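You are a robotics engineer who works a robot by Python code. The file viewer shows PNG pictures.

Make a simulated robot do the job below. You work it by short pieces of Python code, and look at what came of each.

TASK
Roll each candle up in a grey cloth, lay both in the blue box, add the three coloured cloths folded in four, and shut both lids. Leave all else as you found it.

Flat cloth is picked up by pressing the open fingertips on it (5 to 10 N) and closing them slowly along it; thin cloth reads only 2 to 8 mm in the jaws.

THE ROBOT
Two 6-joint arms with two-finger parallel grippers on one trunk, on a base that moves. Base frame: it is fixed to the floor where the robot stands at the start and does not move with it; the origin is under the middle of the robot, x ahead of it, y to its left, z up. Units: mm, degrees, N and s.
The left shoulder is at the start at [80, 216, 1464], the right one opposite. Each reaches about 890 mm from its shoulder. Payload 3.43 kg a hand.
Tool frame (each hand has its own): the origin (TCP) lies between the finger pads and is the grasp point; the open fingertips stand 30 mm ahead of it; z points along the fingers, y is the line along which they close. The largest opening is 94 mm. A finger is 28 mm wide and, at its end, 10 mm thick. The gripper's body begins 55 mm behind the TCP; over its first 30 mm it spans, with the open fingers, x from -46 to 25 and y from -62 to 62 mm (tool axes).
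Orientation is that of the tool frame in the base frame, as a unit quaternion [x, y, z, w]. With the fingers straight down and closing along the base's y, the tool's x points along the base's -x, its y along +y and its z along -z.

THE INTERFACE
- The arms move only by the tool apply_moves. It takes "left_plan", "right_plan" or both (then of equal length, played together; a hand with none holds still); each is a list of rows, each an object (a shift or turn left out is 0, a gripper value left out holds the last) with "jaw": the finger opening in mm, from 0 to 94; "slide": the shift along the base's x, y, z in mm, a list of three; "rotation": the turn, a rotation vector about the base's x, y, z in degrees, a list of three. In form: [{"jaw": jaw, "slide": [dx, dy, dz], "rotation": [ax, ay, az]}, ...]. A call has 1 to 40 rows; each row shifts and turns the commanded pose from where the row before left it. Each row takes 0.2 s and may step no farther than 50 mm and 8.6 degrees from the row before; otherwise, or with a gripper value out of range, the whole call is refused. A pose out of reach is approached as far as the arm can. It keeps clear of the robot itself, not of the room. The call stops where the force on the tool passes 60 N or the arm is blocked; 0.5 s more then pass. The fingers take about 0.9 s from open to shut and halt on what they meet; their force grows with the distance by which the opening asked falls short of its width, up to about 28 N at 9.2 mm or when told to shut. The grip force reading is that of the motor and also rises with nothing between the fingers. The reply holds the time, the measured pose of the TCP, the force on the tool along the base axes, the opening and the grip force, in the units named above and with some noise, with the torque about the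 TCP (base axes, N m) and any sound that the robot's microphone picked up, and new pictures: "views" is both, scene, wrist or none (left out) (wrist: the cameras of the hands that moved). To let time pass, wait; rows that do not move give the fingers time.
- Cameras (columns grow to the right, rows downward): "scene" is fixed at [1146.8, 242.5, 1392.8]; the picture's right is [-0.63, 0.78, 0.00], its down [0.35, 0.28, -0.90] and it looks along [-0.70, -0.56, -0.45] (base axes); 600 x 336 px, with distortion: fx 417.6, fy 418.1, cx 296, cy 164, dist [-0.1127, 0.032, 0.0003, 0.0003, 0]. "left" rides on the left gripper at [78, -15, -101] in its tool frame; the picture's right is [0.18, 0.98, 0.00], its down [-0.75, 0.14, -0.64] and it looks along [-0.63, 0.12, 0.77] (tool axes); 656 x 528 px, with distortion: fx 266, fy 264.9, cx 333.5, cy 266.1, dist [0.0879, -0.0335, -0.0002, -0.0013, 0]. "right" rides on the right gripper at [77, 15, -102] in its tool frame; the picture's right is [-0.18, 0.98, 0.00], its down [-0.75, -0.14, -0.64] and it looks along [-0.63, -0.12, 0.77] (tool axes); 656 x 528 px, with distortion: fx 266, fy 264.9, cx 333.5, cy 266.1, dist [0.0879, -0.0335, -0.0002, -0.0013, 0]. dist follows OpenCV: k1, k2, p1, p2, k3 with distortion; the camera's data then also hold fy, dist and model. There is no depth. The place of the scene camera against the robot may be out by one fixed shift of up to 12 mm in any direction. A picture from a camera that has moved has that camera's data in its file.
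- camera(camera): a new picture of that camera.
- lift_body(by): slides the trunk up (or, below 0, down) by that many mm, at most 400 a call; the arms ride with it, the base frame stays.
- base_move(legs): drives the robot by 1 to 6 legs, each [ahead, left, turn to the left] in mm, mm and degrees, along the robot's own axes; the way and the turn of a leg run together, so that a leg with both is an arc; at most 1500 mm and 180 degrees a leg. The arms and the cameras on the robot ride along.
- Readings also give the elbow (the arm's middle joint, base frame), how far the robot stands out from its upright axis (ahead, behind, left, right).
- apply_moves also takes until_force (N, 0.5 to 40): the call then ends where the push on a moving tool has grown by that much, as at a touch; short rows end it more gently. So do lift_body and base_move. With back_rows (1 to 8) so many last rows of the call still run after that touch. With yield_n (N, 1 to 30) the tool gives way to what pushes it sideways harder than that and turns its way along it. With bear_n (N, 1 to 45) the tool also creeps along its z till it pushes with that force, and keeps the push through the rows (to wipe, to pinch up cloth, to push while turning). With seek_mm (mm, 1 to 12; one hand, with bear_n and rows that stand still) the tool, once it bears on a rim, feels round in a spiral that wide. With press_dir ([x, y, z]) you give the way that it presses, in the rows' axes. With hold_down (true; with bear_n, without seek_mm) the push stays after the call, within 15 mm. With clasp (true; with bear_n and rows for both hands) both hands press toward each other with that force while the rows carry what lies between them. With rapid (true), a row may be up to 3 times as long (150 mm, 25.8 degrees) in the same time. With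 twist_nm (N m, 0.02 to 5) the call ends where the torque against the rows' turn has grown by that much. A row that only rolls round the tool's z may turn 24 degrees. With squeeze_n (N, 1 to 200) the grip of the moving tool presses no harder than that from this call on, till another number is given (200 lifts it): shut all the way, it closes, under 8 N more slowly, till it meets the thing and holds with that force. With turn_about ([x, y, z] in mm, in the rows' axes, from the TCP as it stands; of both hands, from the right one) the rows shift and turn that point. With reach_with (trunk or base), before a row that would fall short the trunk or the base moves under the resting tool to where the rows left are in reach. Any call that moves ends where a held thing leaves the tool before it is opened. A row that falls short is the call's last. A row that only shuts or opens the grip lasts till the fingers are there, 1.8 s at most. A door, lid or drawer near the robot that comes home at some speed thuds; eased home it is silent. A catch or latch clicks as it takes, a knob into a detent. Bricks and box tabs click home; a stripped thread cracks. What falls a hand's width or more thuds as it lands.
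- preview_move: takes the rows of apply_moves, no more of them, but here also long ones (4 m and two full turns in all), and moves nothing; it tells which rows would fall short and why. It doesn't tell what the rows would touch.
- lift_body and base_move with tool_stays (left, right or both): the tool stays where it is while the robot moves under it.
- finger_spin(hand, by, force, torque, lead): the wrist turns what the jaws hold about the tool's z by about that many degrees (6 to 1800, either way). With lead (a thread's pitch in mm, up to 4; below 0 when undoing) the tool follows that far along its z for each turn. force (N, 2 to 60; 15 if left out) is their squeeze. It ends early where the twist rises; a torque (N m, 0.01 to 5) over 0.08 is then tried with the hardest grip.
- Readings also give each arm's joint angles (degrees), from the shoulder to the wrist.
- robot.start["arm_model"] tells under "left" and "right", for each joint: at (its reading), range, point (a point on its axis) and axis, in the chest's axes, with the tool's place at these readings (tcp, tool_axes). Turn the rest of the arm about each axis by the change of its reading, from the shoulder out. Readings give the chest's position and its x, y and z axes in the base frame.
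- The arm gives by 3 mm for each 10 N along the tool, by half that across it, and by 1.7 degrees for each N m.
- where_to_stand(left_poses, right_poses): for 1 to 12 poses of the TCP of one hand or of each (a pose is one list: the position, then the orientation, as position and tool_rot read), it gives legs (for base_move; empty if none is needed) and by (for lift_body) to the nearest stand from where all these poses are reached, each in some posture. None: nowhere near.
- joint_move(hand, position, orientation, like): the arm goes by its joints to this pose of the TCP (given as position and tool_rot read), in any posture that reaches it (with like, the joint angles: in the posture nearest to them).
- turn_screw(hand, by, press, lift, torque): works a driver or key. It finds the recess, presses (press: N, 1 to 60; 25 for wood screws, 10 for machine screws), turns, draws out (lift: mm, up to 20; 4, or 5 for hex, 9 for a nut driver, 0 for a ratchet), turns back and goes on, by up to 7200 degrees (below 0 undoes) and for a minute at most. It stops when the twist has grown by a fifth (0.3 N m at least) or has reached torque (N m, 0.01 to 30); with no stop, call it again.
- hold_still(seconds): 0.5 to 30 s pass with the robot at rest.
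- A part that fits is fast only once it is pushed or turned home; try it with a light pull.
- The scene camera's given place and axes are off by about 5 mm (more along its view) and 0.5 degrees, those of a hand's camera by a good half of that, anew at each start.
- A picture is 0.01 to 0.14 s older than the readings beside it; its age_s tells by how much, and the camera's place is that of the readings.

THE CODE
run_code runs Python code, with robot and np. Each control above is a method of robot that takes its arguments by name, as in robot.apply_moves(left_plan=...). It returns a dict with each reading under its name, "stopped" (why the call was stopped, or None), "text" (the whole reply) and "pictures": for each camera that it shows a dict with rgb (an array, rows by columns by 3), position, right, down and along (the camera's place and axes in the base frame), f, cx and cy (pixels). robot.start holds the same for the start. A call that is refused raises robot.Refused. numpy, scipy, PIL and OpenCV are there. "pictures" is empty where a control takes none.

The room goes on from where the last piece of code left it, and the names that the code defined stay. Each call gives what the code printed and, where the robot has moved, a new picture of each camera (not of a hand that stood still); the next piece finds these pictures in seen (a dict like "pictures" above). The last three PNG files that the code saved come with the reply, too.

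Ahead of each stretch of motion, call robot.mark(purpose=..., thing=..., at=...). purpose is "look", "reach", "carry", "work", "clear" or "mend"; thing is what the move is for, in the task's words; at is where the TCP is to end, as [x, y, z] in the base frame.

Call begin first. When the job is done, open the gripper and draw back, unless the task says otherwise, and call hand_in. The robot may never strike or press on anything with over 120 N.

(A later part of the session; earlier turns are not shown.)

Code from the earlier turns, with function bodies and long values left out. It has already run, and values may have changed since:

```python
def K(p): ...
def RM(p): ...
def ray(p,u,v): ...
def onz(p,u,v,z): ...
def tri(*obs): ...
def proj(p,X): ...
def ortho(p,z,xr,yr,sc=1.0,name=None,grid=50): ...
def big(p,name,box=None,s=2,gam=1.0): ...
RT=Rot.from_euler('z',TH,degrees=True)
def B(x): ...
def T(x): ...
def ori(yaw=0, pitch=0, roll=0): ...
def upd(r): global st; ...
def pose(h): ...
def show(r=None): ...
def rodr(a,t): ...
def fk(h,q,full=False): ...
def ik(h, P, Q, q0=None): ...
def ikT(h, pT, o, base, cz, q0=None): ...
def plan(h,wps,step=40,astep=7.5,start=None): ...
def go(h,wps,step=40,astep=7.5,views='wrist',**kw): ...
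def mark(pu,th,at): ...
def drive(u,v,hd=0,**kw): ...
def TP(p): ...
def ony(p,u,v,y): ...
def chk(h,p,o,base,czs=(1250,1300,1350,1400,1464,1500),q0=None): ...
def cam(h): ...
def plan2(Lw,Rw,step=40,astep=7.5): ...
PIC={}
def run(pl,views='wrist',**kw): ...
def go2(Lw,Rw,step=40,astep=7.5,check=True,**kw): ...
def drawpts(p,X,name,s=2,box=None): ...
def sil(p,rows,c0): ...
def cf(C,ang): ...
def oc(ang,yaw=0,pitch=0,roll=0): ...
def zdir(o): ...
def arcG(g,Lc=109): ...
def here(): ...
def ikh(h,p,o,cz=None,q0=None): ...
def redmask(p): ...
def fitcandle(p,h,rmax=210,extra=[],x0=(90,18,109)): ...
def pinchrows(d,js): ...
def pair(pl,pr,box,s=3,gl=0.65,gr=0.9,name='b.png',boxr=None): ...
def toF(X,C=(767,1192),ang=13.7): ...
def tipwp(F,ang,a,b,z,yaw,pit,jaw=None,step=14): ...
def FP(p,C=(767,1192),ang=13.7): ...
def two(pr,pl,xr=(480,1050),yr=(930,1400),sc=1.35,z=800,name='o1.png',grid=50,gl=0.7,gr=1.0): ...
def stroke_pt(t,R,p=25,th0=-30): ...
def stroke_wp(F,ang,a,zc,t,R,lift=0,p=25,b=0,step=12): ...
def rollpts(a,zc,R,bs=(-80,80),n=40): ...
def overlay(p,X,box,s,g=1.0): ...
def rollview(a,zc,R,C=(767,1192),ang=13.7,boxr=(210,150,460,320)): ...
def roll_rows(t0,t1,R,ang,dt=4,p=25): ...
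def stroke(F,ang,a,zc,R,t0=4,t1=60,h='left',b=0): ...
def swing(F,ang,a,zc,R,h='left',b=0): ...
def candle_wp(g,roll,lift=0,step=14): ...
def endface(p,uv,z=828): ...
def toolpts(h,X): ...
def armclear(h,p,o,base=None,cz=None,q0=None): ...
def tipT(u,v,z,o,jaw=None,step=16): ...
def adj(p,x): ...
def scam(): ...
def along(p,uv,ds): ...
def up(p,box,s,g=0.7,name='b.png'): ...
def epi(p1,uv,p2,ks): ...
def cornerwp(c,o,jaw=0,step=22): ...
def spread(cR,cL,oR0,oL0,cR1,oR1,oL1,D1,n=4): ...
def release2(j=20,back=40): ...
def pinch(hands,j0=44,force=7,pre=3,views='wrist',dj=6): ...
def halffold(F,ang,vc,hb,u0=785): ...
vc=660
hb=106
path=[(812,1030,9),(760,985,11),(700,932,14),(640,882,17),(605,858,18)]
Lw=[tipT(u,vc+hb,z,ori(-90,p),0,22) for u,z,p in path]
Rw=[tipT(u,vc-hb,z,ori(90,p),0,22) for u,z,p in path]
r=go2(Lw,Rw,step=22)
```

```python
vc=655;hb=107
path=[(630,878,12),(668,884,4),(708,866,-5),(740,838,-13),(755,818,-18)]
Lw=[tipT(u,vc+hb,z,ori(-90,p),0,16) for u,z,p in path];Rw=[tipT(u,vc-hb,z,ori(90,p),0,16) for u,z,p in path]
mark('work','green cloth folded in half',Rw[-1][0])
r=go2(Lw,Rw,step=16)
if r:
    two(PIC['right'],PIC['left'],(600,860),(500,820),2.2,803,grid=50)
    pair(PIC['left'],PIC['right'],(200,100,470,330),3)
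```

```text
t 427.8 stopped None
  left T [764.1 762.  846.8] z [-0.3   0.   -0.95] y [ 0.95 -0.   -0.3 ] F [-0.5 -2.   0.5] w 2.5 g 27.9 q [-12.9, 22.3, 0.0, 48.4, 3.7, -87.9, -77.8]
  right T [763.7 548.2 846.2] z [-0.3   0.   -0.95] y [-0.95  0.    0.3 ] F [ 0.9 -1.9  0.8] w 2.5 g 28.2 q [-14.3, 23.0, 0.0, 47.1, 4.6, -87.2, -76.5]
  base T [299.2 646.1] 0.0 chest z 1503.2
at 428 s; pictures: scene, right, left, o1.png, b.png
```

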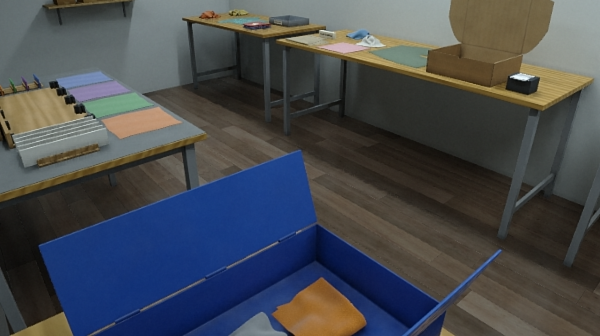

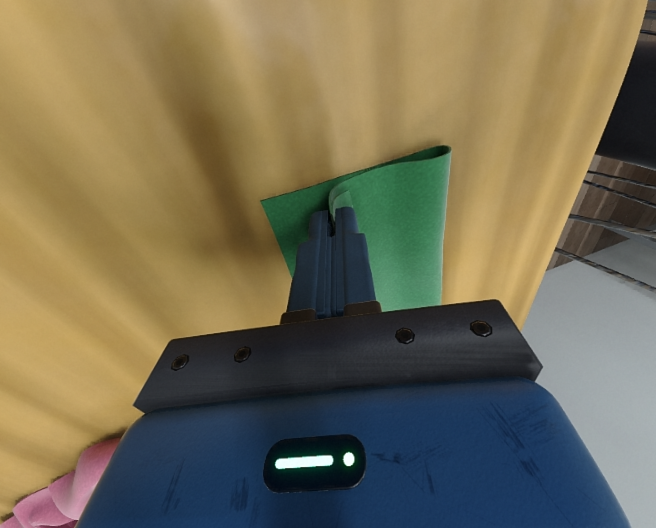

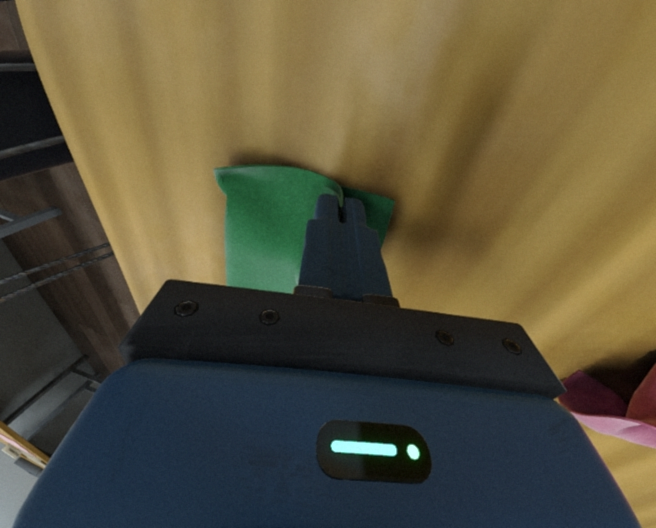

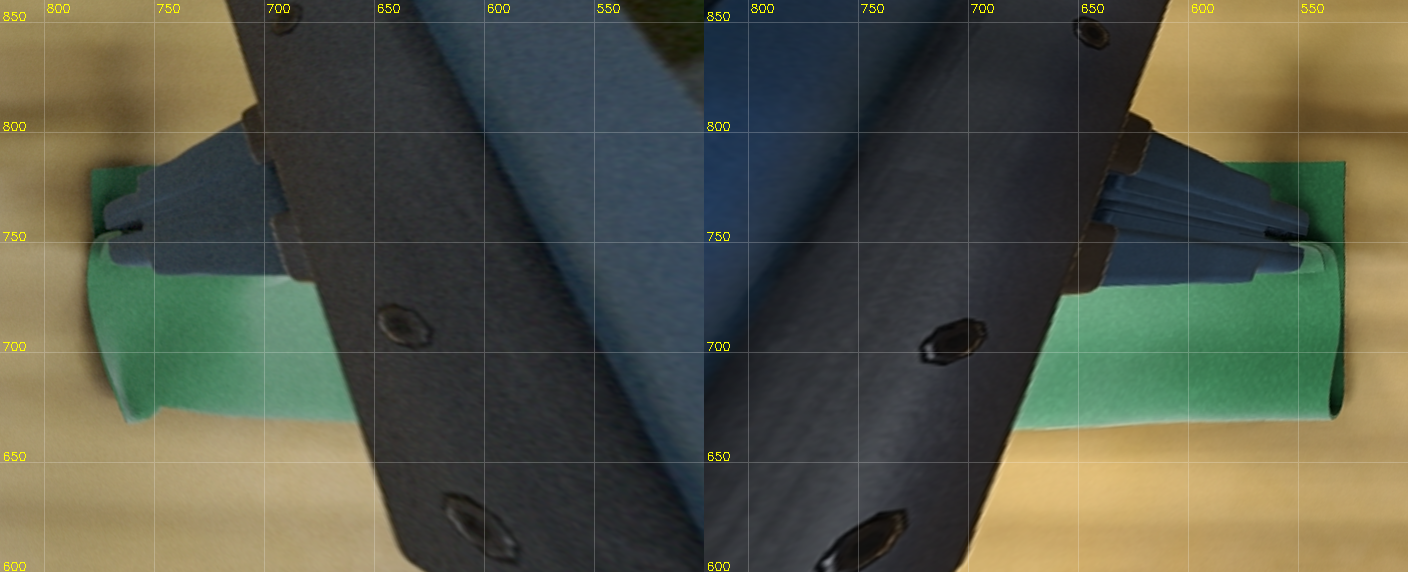

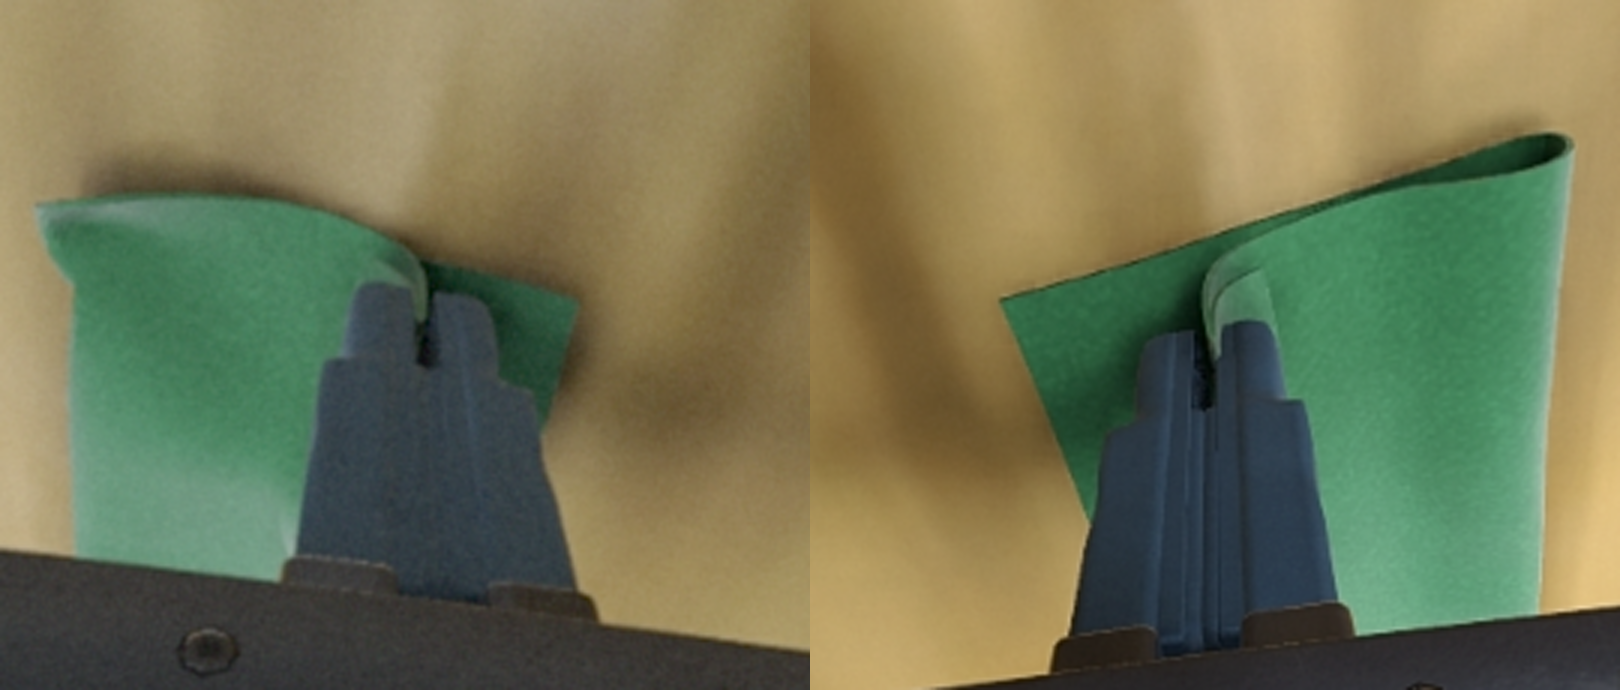

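```python
def rel(v,y): return [tipT(746,v,817,ori(y,-18),0),tipT(746,v,817,ori(y,-18),26),tipT(746,v,818,ori(y,-18),26),tipT(746,v,819,ori(y,-18),26),tipT(760,v,830,ori(y,-18),26,10),tipT(778,v,858,ori(y,-12),26,16)]
Lw=rel(vc+hb,-90)+[([740,830,925],ori(-90,0,-15),94)]
Rw=rel(vc-hb,90)+[([735,620,925],ori(20),70)]
mark('clear','green cloth',[735,620,925])
r=go2(Lw,Rw,step=30)
if r: two(PIC['right'],PIC['left'],(600,860),(500,820),2.2,805,grid=50)
```

```text
t 432.6 stopped None
  left T [739.5 830.5 925.8] z [-0.   -0.26 -0.96] y [ 1.  0. -0.] F [ 0.6 -0.6  1.1] w 93.8 g 0.1 q [3.2, 0.9, 0.0, 92.5, 15.3, -94.3, -92.1]
  right T [735.5 619.8 925.6] z [ 0.    0.01 -1.  ] y [-0.35  0.94  0.01] F [ 0.2 -1.   0.3] w 70.3 g 0.0 q [-27.5, 7.4, 0.0, 86.0, 0.3, -93.3, 7.3]
  base T [299.1 646.1] 0.0 chest z 1503.2
at 433 s; pictures: scene, right, left, o1.png
```

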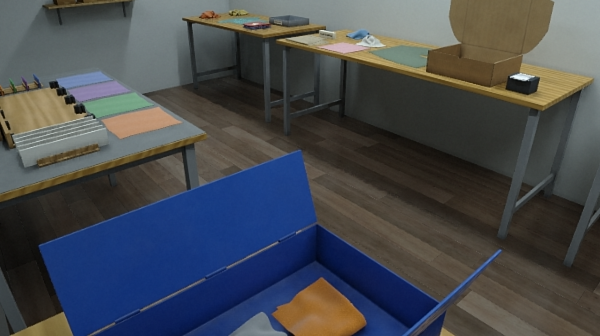

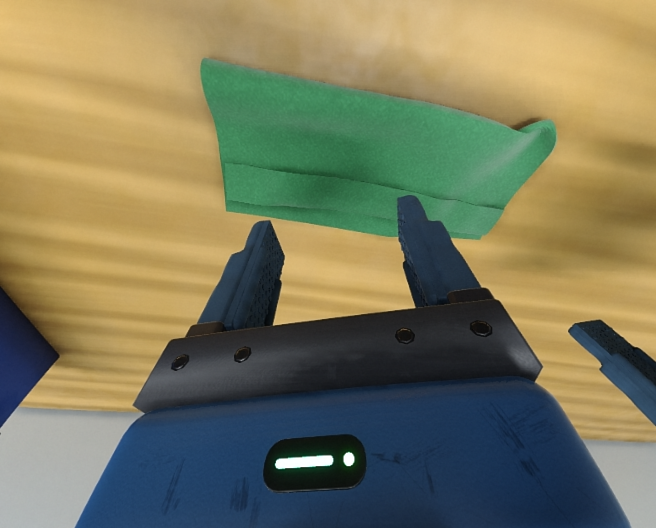

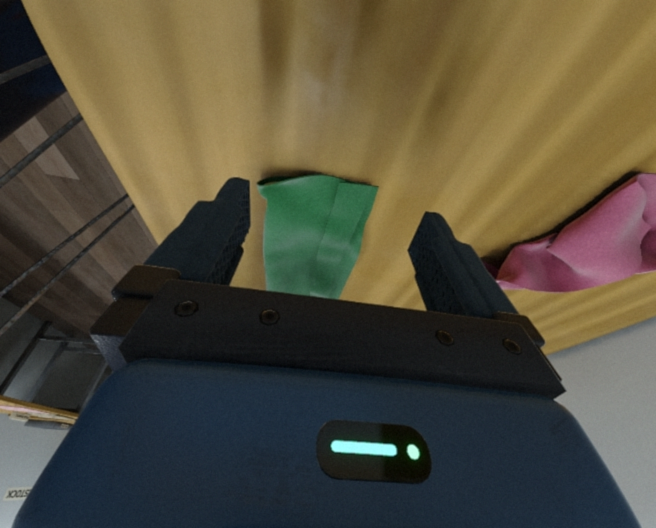

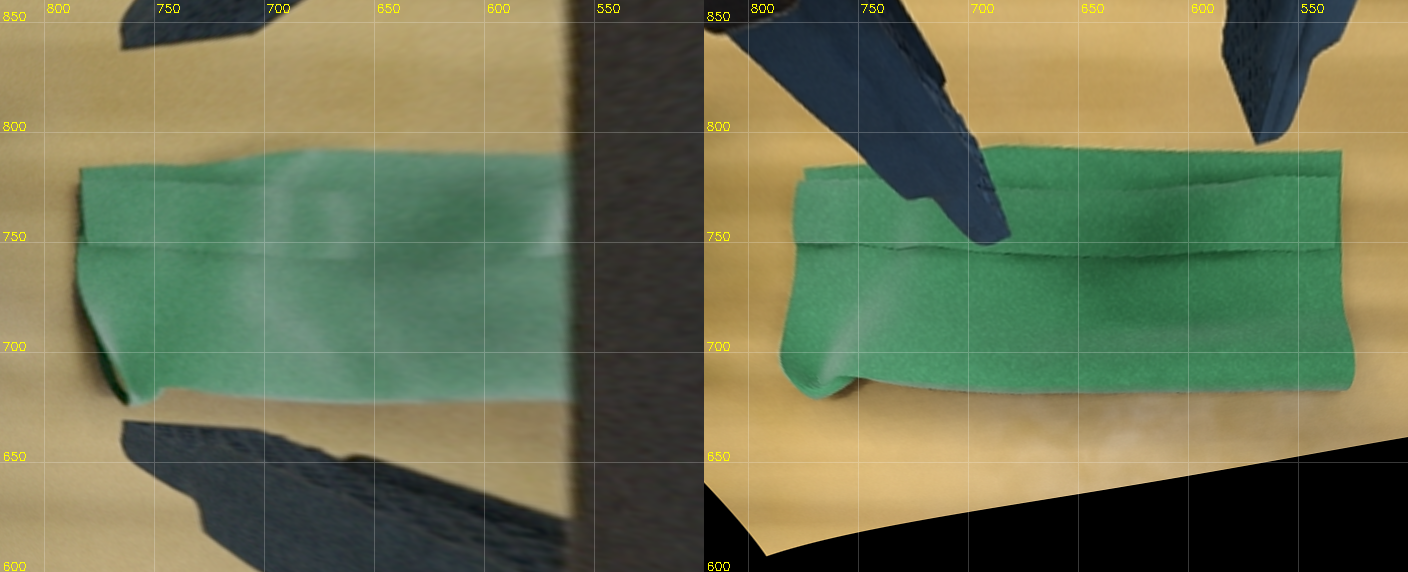

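```python
pr=cam('right');pl=cam('left')
big(pr,'b.png',(180,40,580,260),4,1.0)
big(pl,'c.png',(245,160,395,310),7,0.55)
```

```text
at 433 s; pictures: b.png, c.png
```

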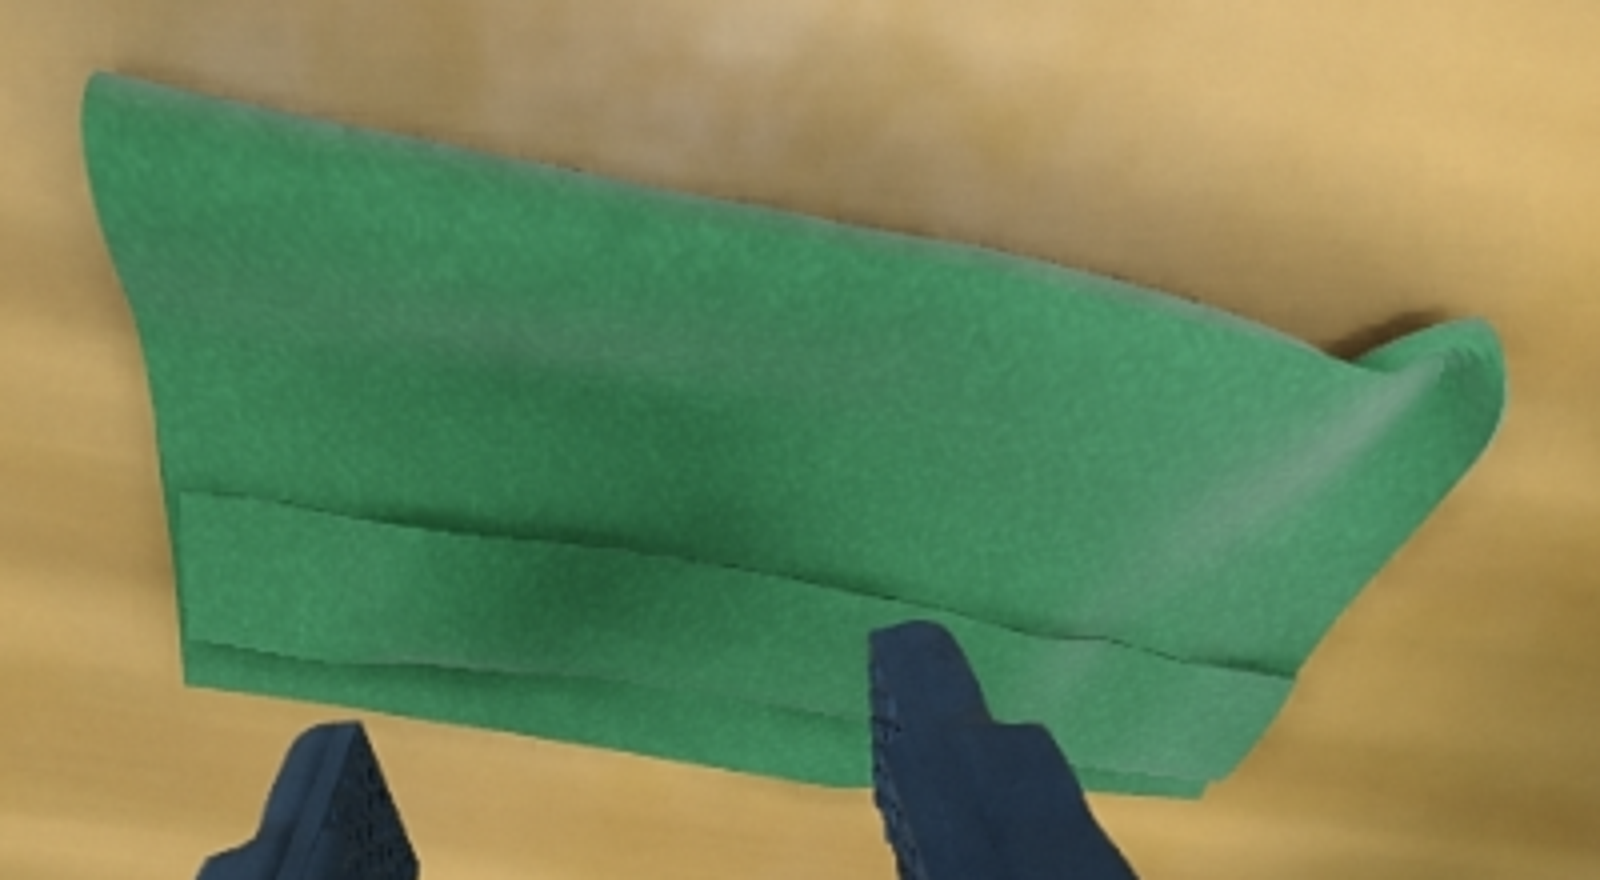

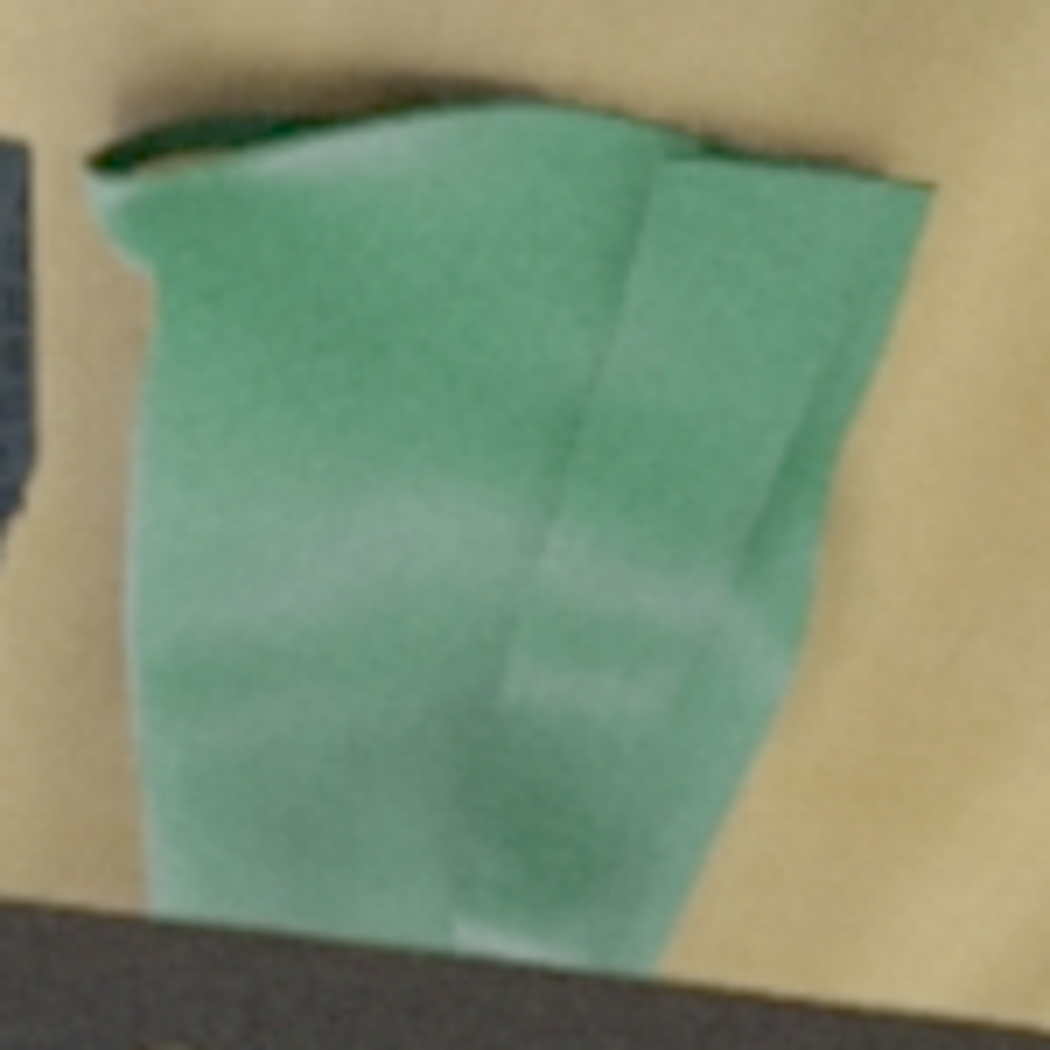

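```python
Lw=[([752,762,880],ori(-90,24),30),([759,757,847],ori(-90,28),30,14)]
Rw=[([752,560,880],ori(90,24),30),([759,556,847],ori(90,28),30,14)]
mark('mend','green cloth flap',[759,556,842])
r=go2(Lw,Rw,step=25,astep=8.4)
if r:
    pair(PIC['left'],PIC['right'],(230,120,430,280),4)
    two(PIC['right'],PIC['left'],(660,830),(510,800),2.5,805,grid=50)
```

```text
t 435.5 stopped None
  left T [758.8 756.9 846.7] z [ 0.46  0.   -0.89] y [0.89 0.   0.46] F [-0.6  1.1  1.1] w 30.1 g 0.1 q [-20.6, -5.1, 0.0, 81.5, -12.2, -50.9, -63.7]
  right T [758.  555.2 846.7] z [ 0.47 -0.   -0.88] y [-0.88 -0.   -0.47] F [-0.9 -2.   1. ] w 30.3 g 0.1 q [-23.5, -4.5, 0.0, 80.7, -14.1, -50.9, -60.2]
  base T [299.1 646.1] 0.0 chest z 1503.2
at 435 s; pictures: scene, right, left, b.png, o1.png
```

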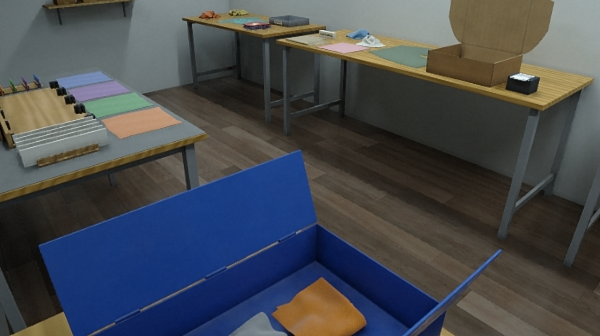

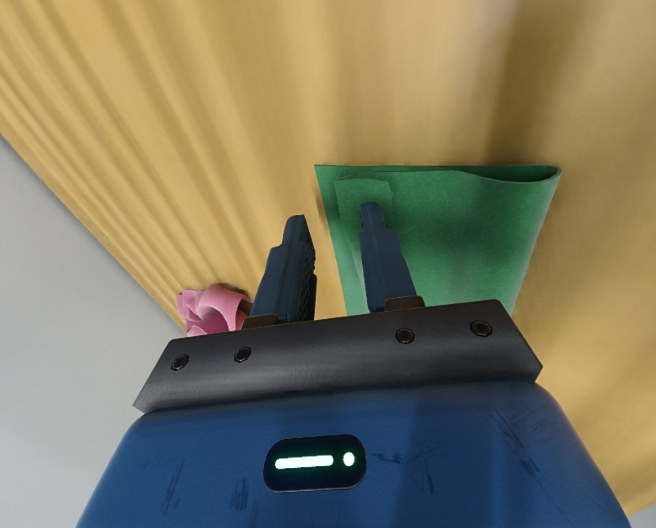

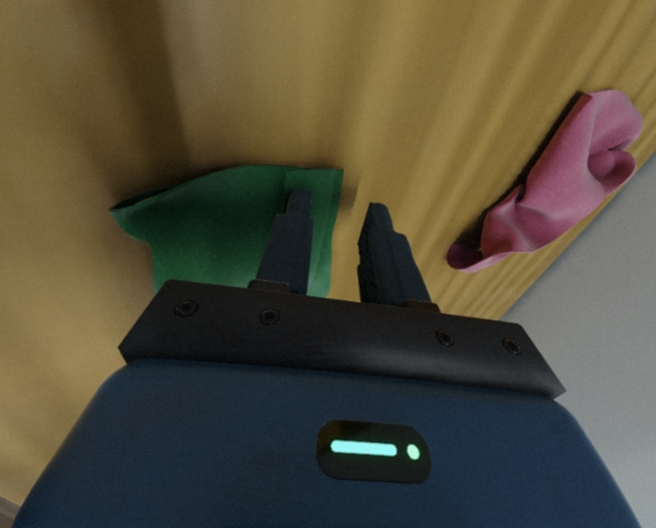

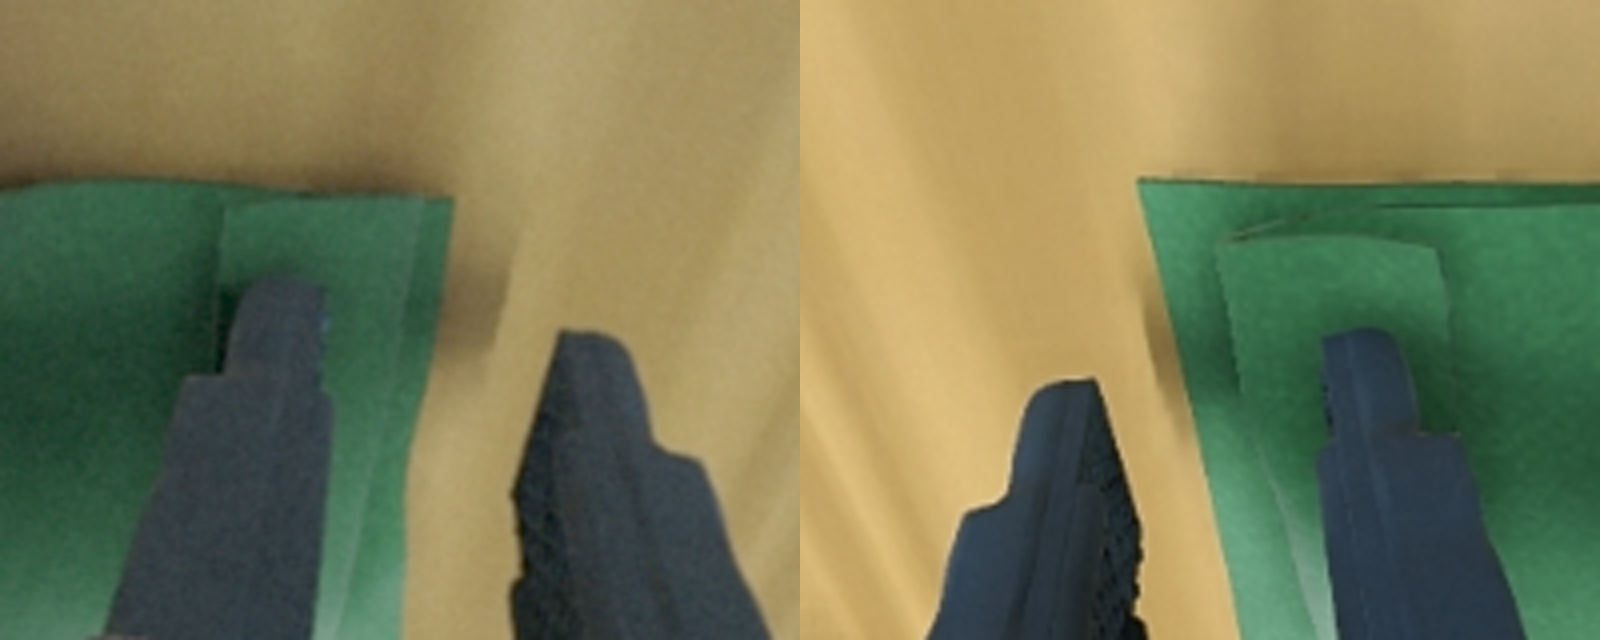

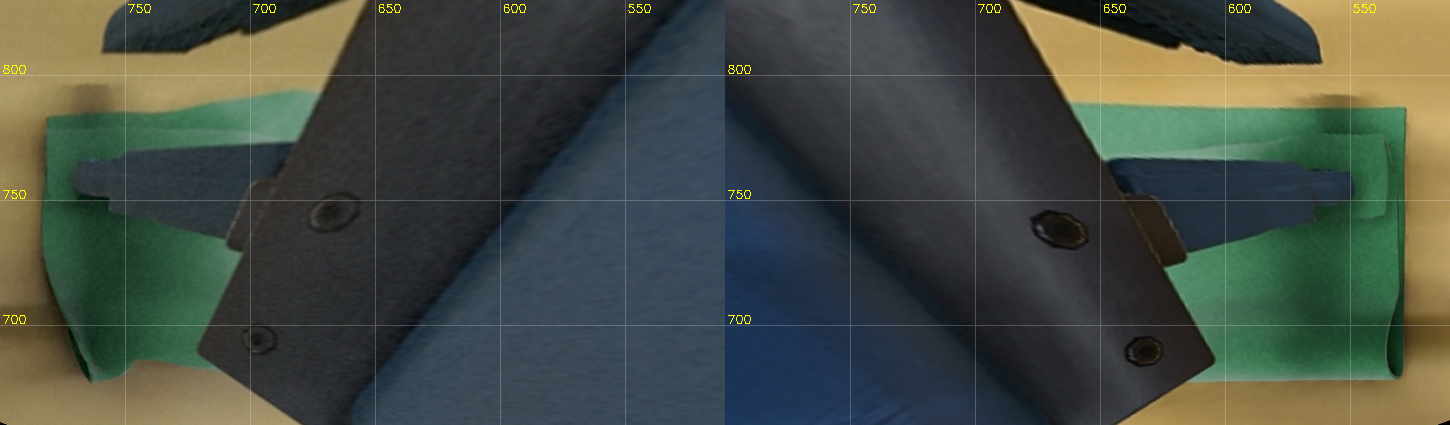

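```python
def Bv(d): return RT.apply(np.array(d,float)).tolist()
rowsL=[dict(slide=Bv([-0.5,0,-2])),dict(slide=[0,0,0]),dict(slide=[0,0,0])]+[dict(slide=Bv([5,0,0]))]*6
rowsR=[dict(slide=Bv([-4,0,-2])),dict(slide=[0,0,0]),dict(slide=[0,0,0])]+[dict(slide=Bv([5,0,0]))]*6
r=run(dict(left_plan=rowsL,right_plan=rowsR),bear_n=4,press_dir=[0,0,-1])
pair(PIC['left'],PIC['right'],(230,120,430,280),4)
two(PIC['right'],PIC['left'],(660,830),(510,800),2.5,805,grid=50)
```

```text
t 437.8 stopped None
  left T [787.7 757.  842. ] z [ 0.47  0.01 -0.88] y [ 0.88 -0.    0.47] F [-1.1  0.7  3.4] w 30.0 g 0.0 q [-19.1, -0.3, 0.0, 75.4, -12.1, -49.3, -65.1]
  right T [783.6 555.7 842. ] z [ 0.47 -0.   -0.88] y [-0.88 -0.   -0.47] F [-1.4 -1.   6.1] w 30.1 g 0.0 q [-21.7, -0.2, 0.0, 75.2, -13.3, -49.4, -62.0]
  base T [299.1 646.1] 0.0 chest z 1503.2
at 438 s; pictures: scene, right, left, b.png, o1.png
```

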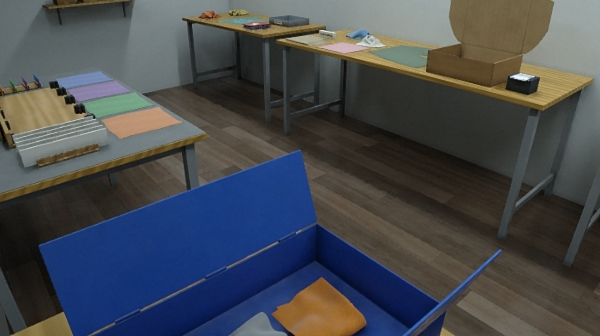

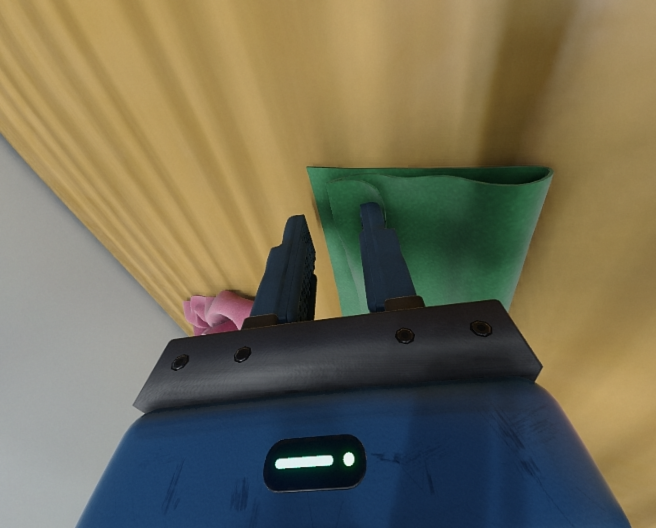

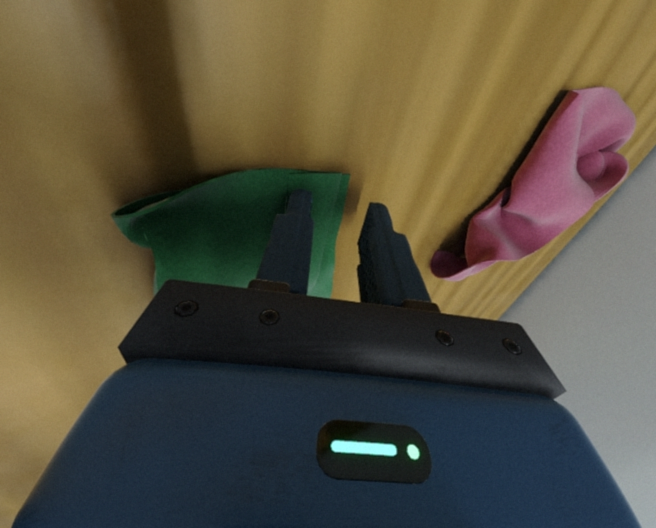

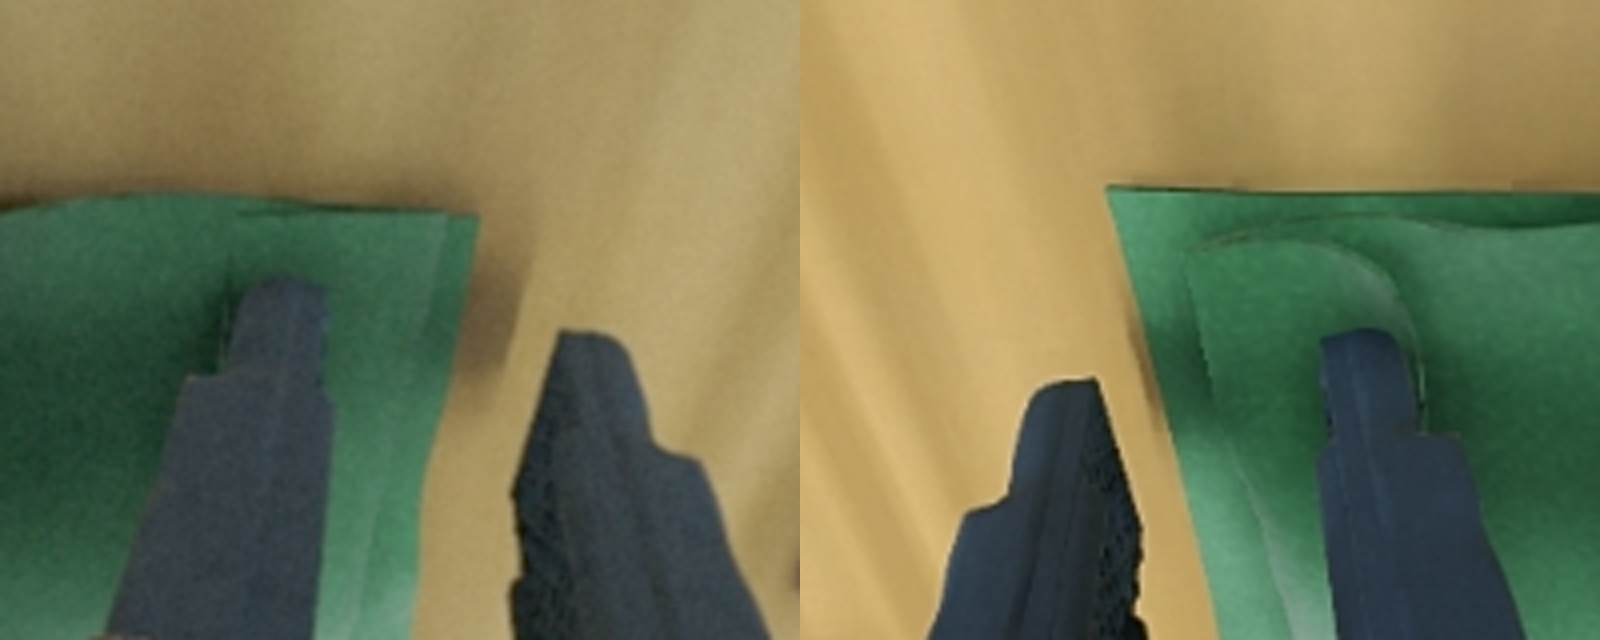

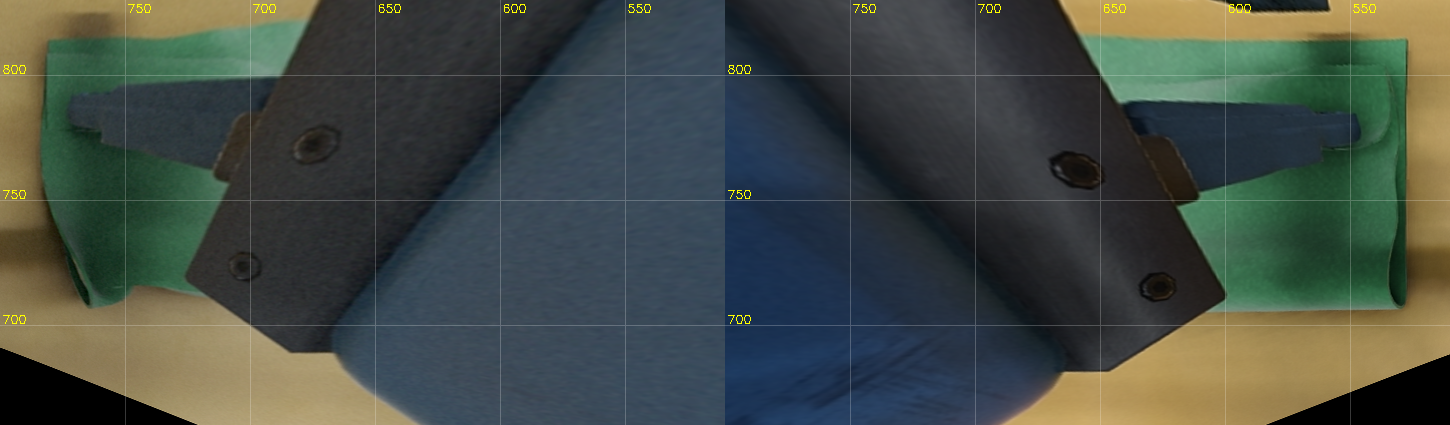

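```python
Lw=[([787,757,849],ori(-90,26),30),([765,757,844],ori(-90,3),30),([763,757,836.5],ori(-90,2.5),30)]
Rw=[([783,556,849],ori(90,26),30),([758,556,844],ori(90,3),30),([756,556,836.5],ori(90,2.5),30)]
mark('mend','green cloth flap',[756,556,834])
r=go2(Lw,Rw,step=12,astep=6)
pair(PIC['left'],PIC['right'],(230,120,430,280),4)
two(PIC['right'],PIC['left'],(660,830),(510,800),2.5,805,grid=50)
```

```text
t 439.6 stopped None
  left T [762.9 756.7 835.5] z [ 0.05 -0.   -1.  ] y [1.   0.   0.05] F [-0.2 -0.   1.3] w 30.1 g 0.0 q [-15.9, 8.5, 0.0, 68.0, -0.6, -74.0, -73.7]
  right T [756.8 556.4 835.6] z [ 0.04 -0.   -1.  ] y [-1.   -0.   -0.04] F [ 0.6 -1.7  0.5] w 30.3 g 0.1 q [-18.5, 8.5, 0.0, 68.1, -0.8, -74.3, -71.5]
  base T [299.1 646.1] 0.0 chest z 1503.2
at 440 s; pictures: scene, right, left, b.png, o1.png
```

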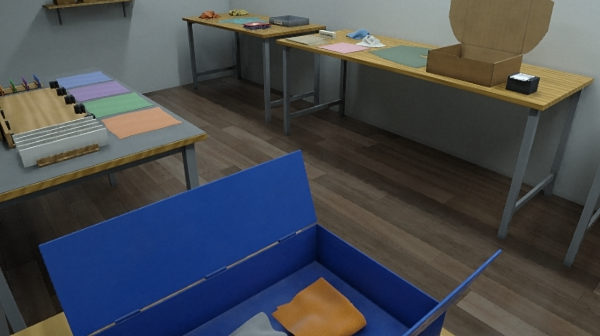

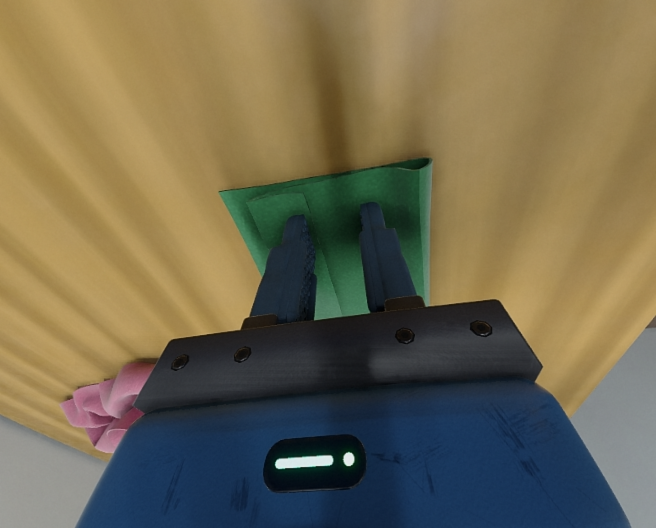

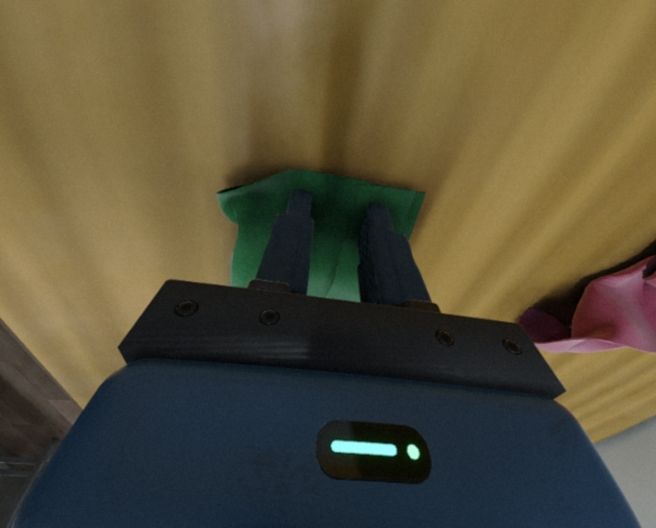

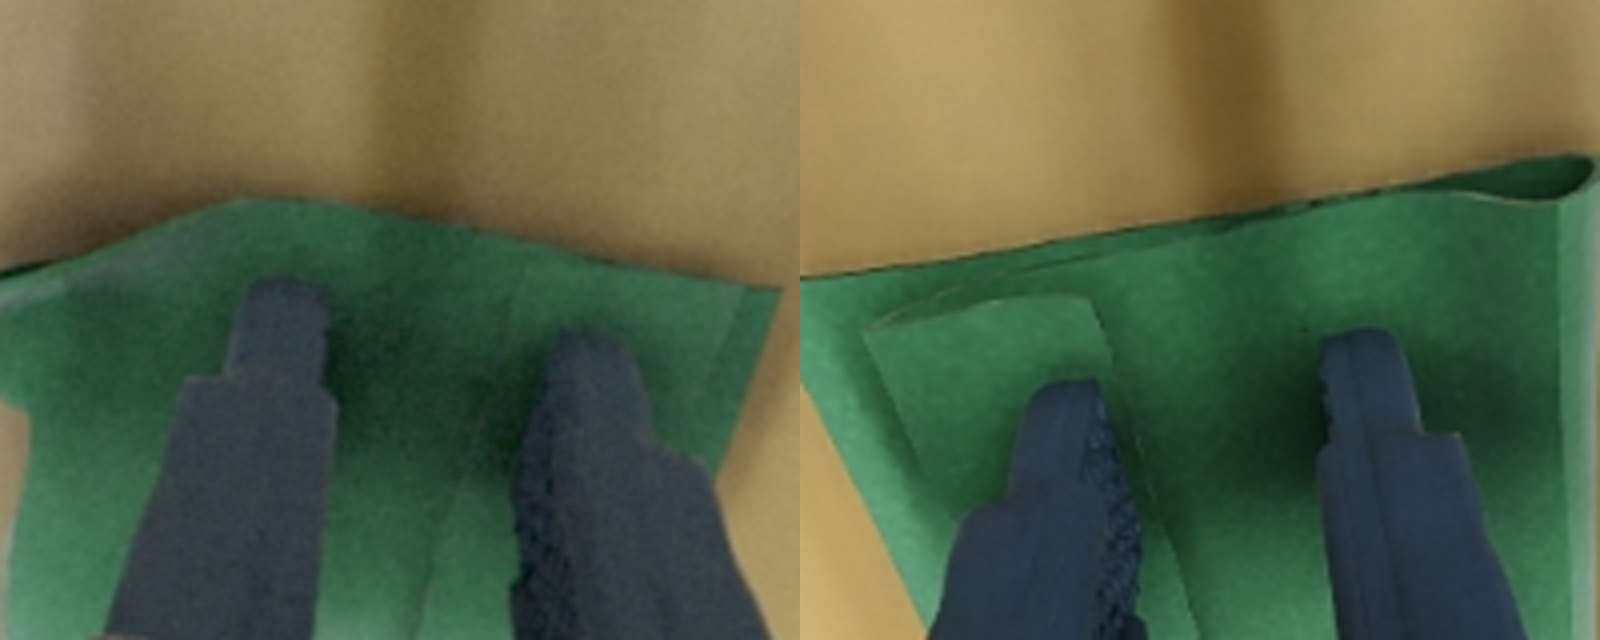

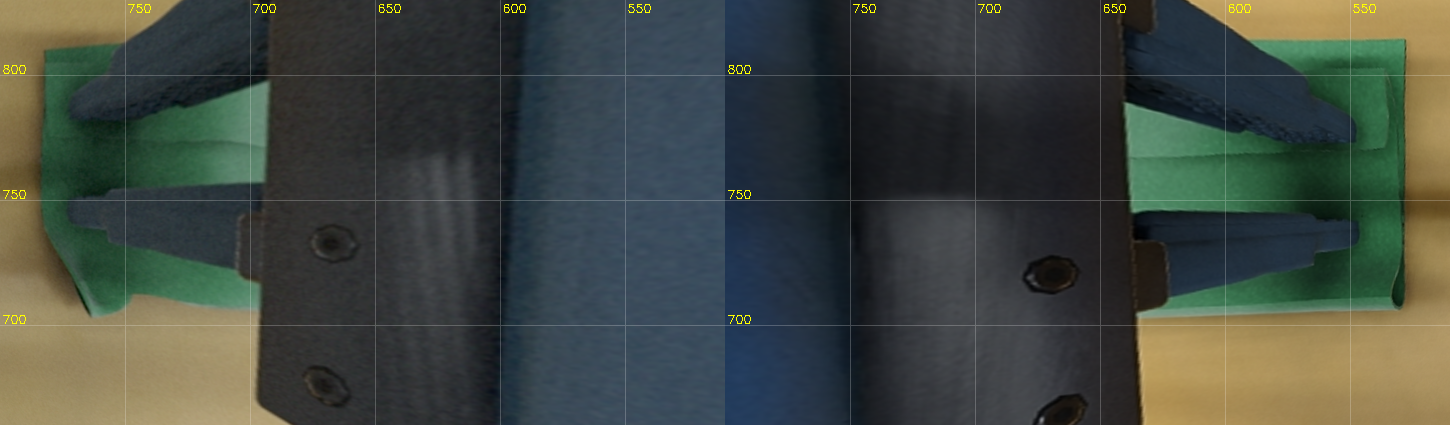

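```python
r=go2([([757,757,838],None,30),([757,757,834.5],None,30)],[([752.5,556,838],None,30),([752.5,556,834.5],None,30)],views='none')
rot=Bv([0,0.16,0])
rows=[dict(jaw=30),dict(jaw=30)]+[dict(jaw=float(j),rotation=rot) for j in range(36,67,6)]+[dict(jaw=66)]
r=run(dict(left_plan=rows,right_plan=rows),bear_n=6)
pair(PIC['left'],PIC['right'],(180,110,480,300),2.7)
two(PIC['right'],PIC['left'],(660,850),(510,800),2.5,805,grid=50)
```

```text
t 440.6 stopped None
  left T [757.4 757.3 834.4] z [ 0.04 -0.   -1.  ] y [1.   0.   0.04] F [0.2 0.2 0.7] w 30.1 g 0.0 q [-16.1, 7.5, 0.0, 69.1, -0.6, -74.2, -73.6]
  right T [752.5 555.9 834. ] z [ 0.04 -0.   -1.  ] y [-1.   -0.   -0.04] F [-0.5 -0.   1.9] w 30.3 g 0.1 q [-18.6, 7.8, 0.0, 68.7, -0.8, -74.3, -71.3]
  base T [299.1 646.1] 0.0 chest z 1503.2
t 442.6 stopped None
  left T [758.4 757.  833.5] z [ 0.02 -0.   -1.  ] y [1.   0.   0.02] F [ 0.4 -0.6  6.3] w 66.1 g 0.0 q [-15.8, 8.6, 0.0, 67.6, -0.2, -74.8, -74.0]
  right T [753.1 556.4 833.6] z [ 0.03 -0.01 -1.  ] y [-1.   -0.   -0.03] F [1.5 0.1 5.7] w 66.1 g 0.0 q [-18.7, 8.4, 0.0, 67.8, -0.9, -74.7, -71.3]
  base T [299.1 646.1] 0.0 chest z 1503.2
at 443 s; pictures: scene, right, left, b.png, o1.png
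```

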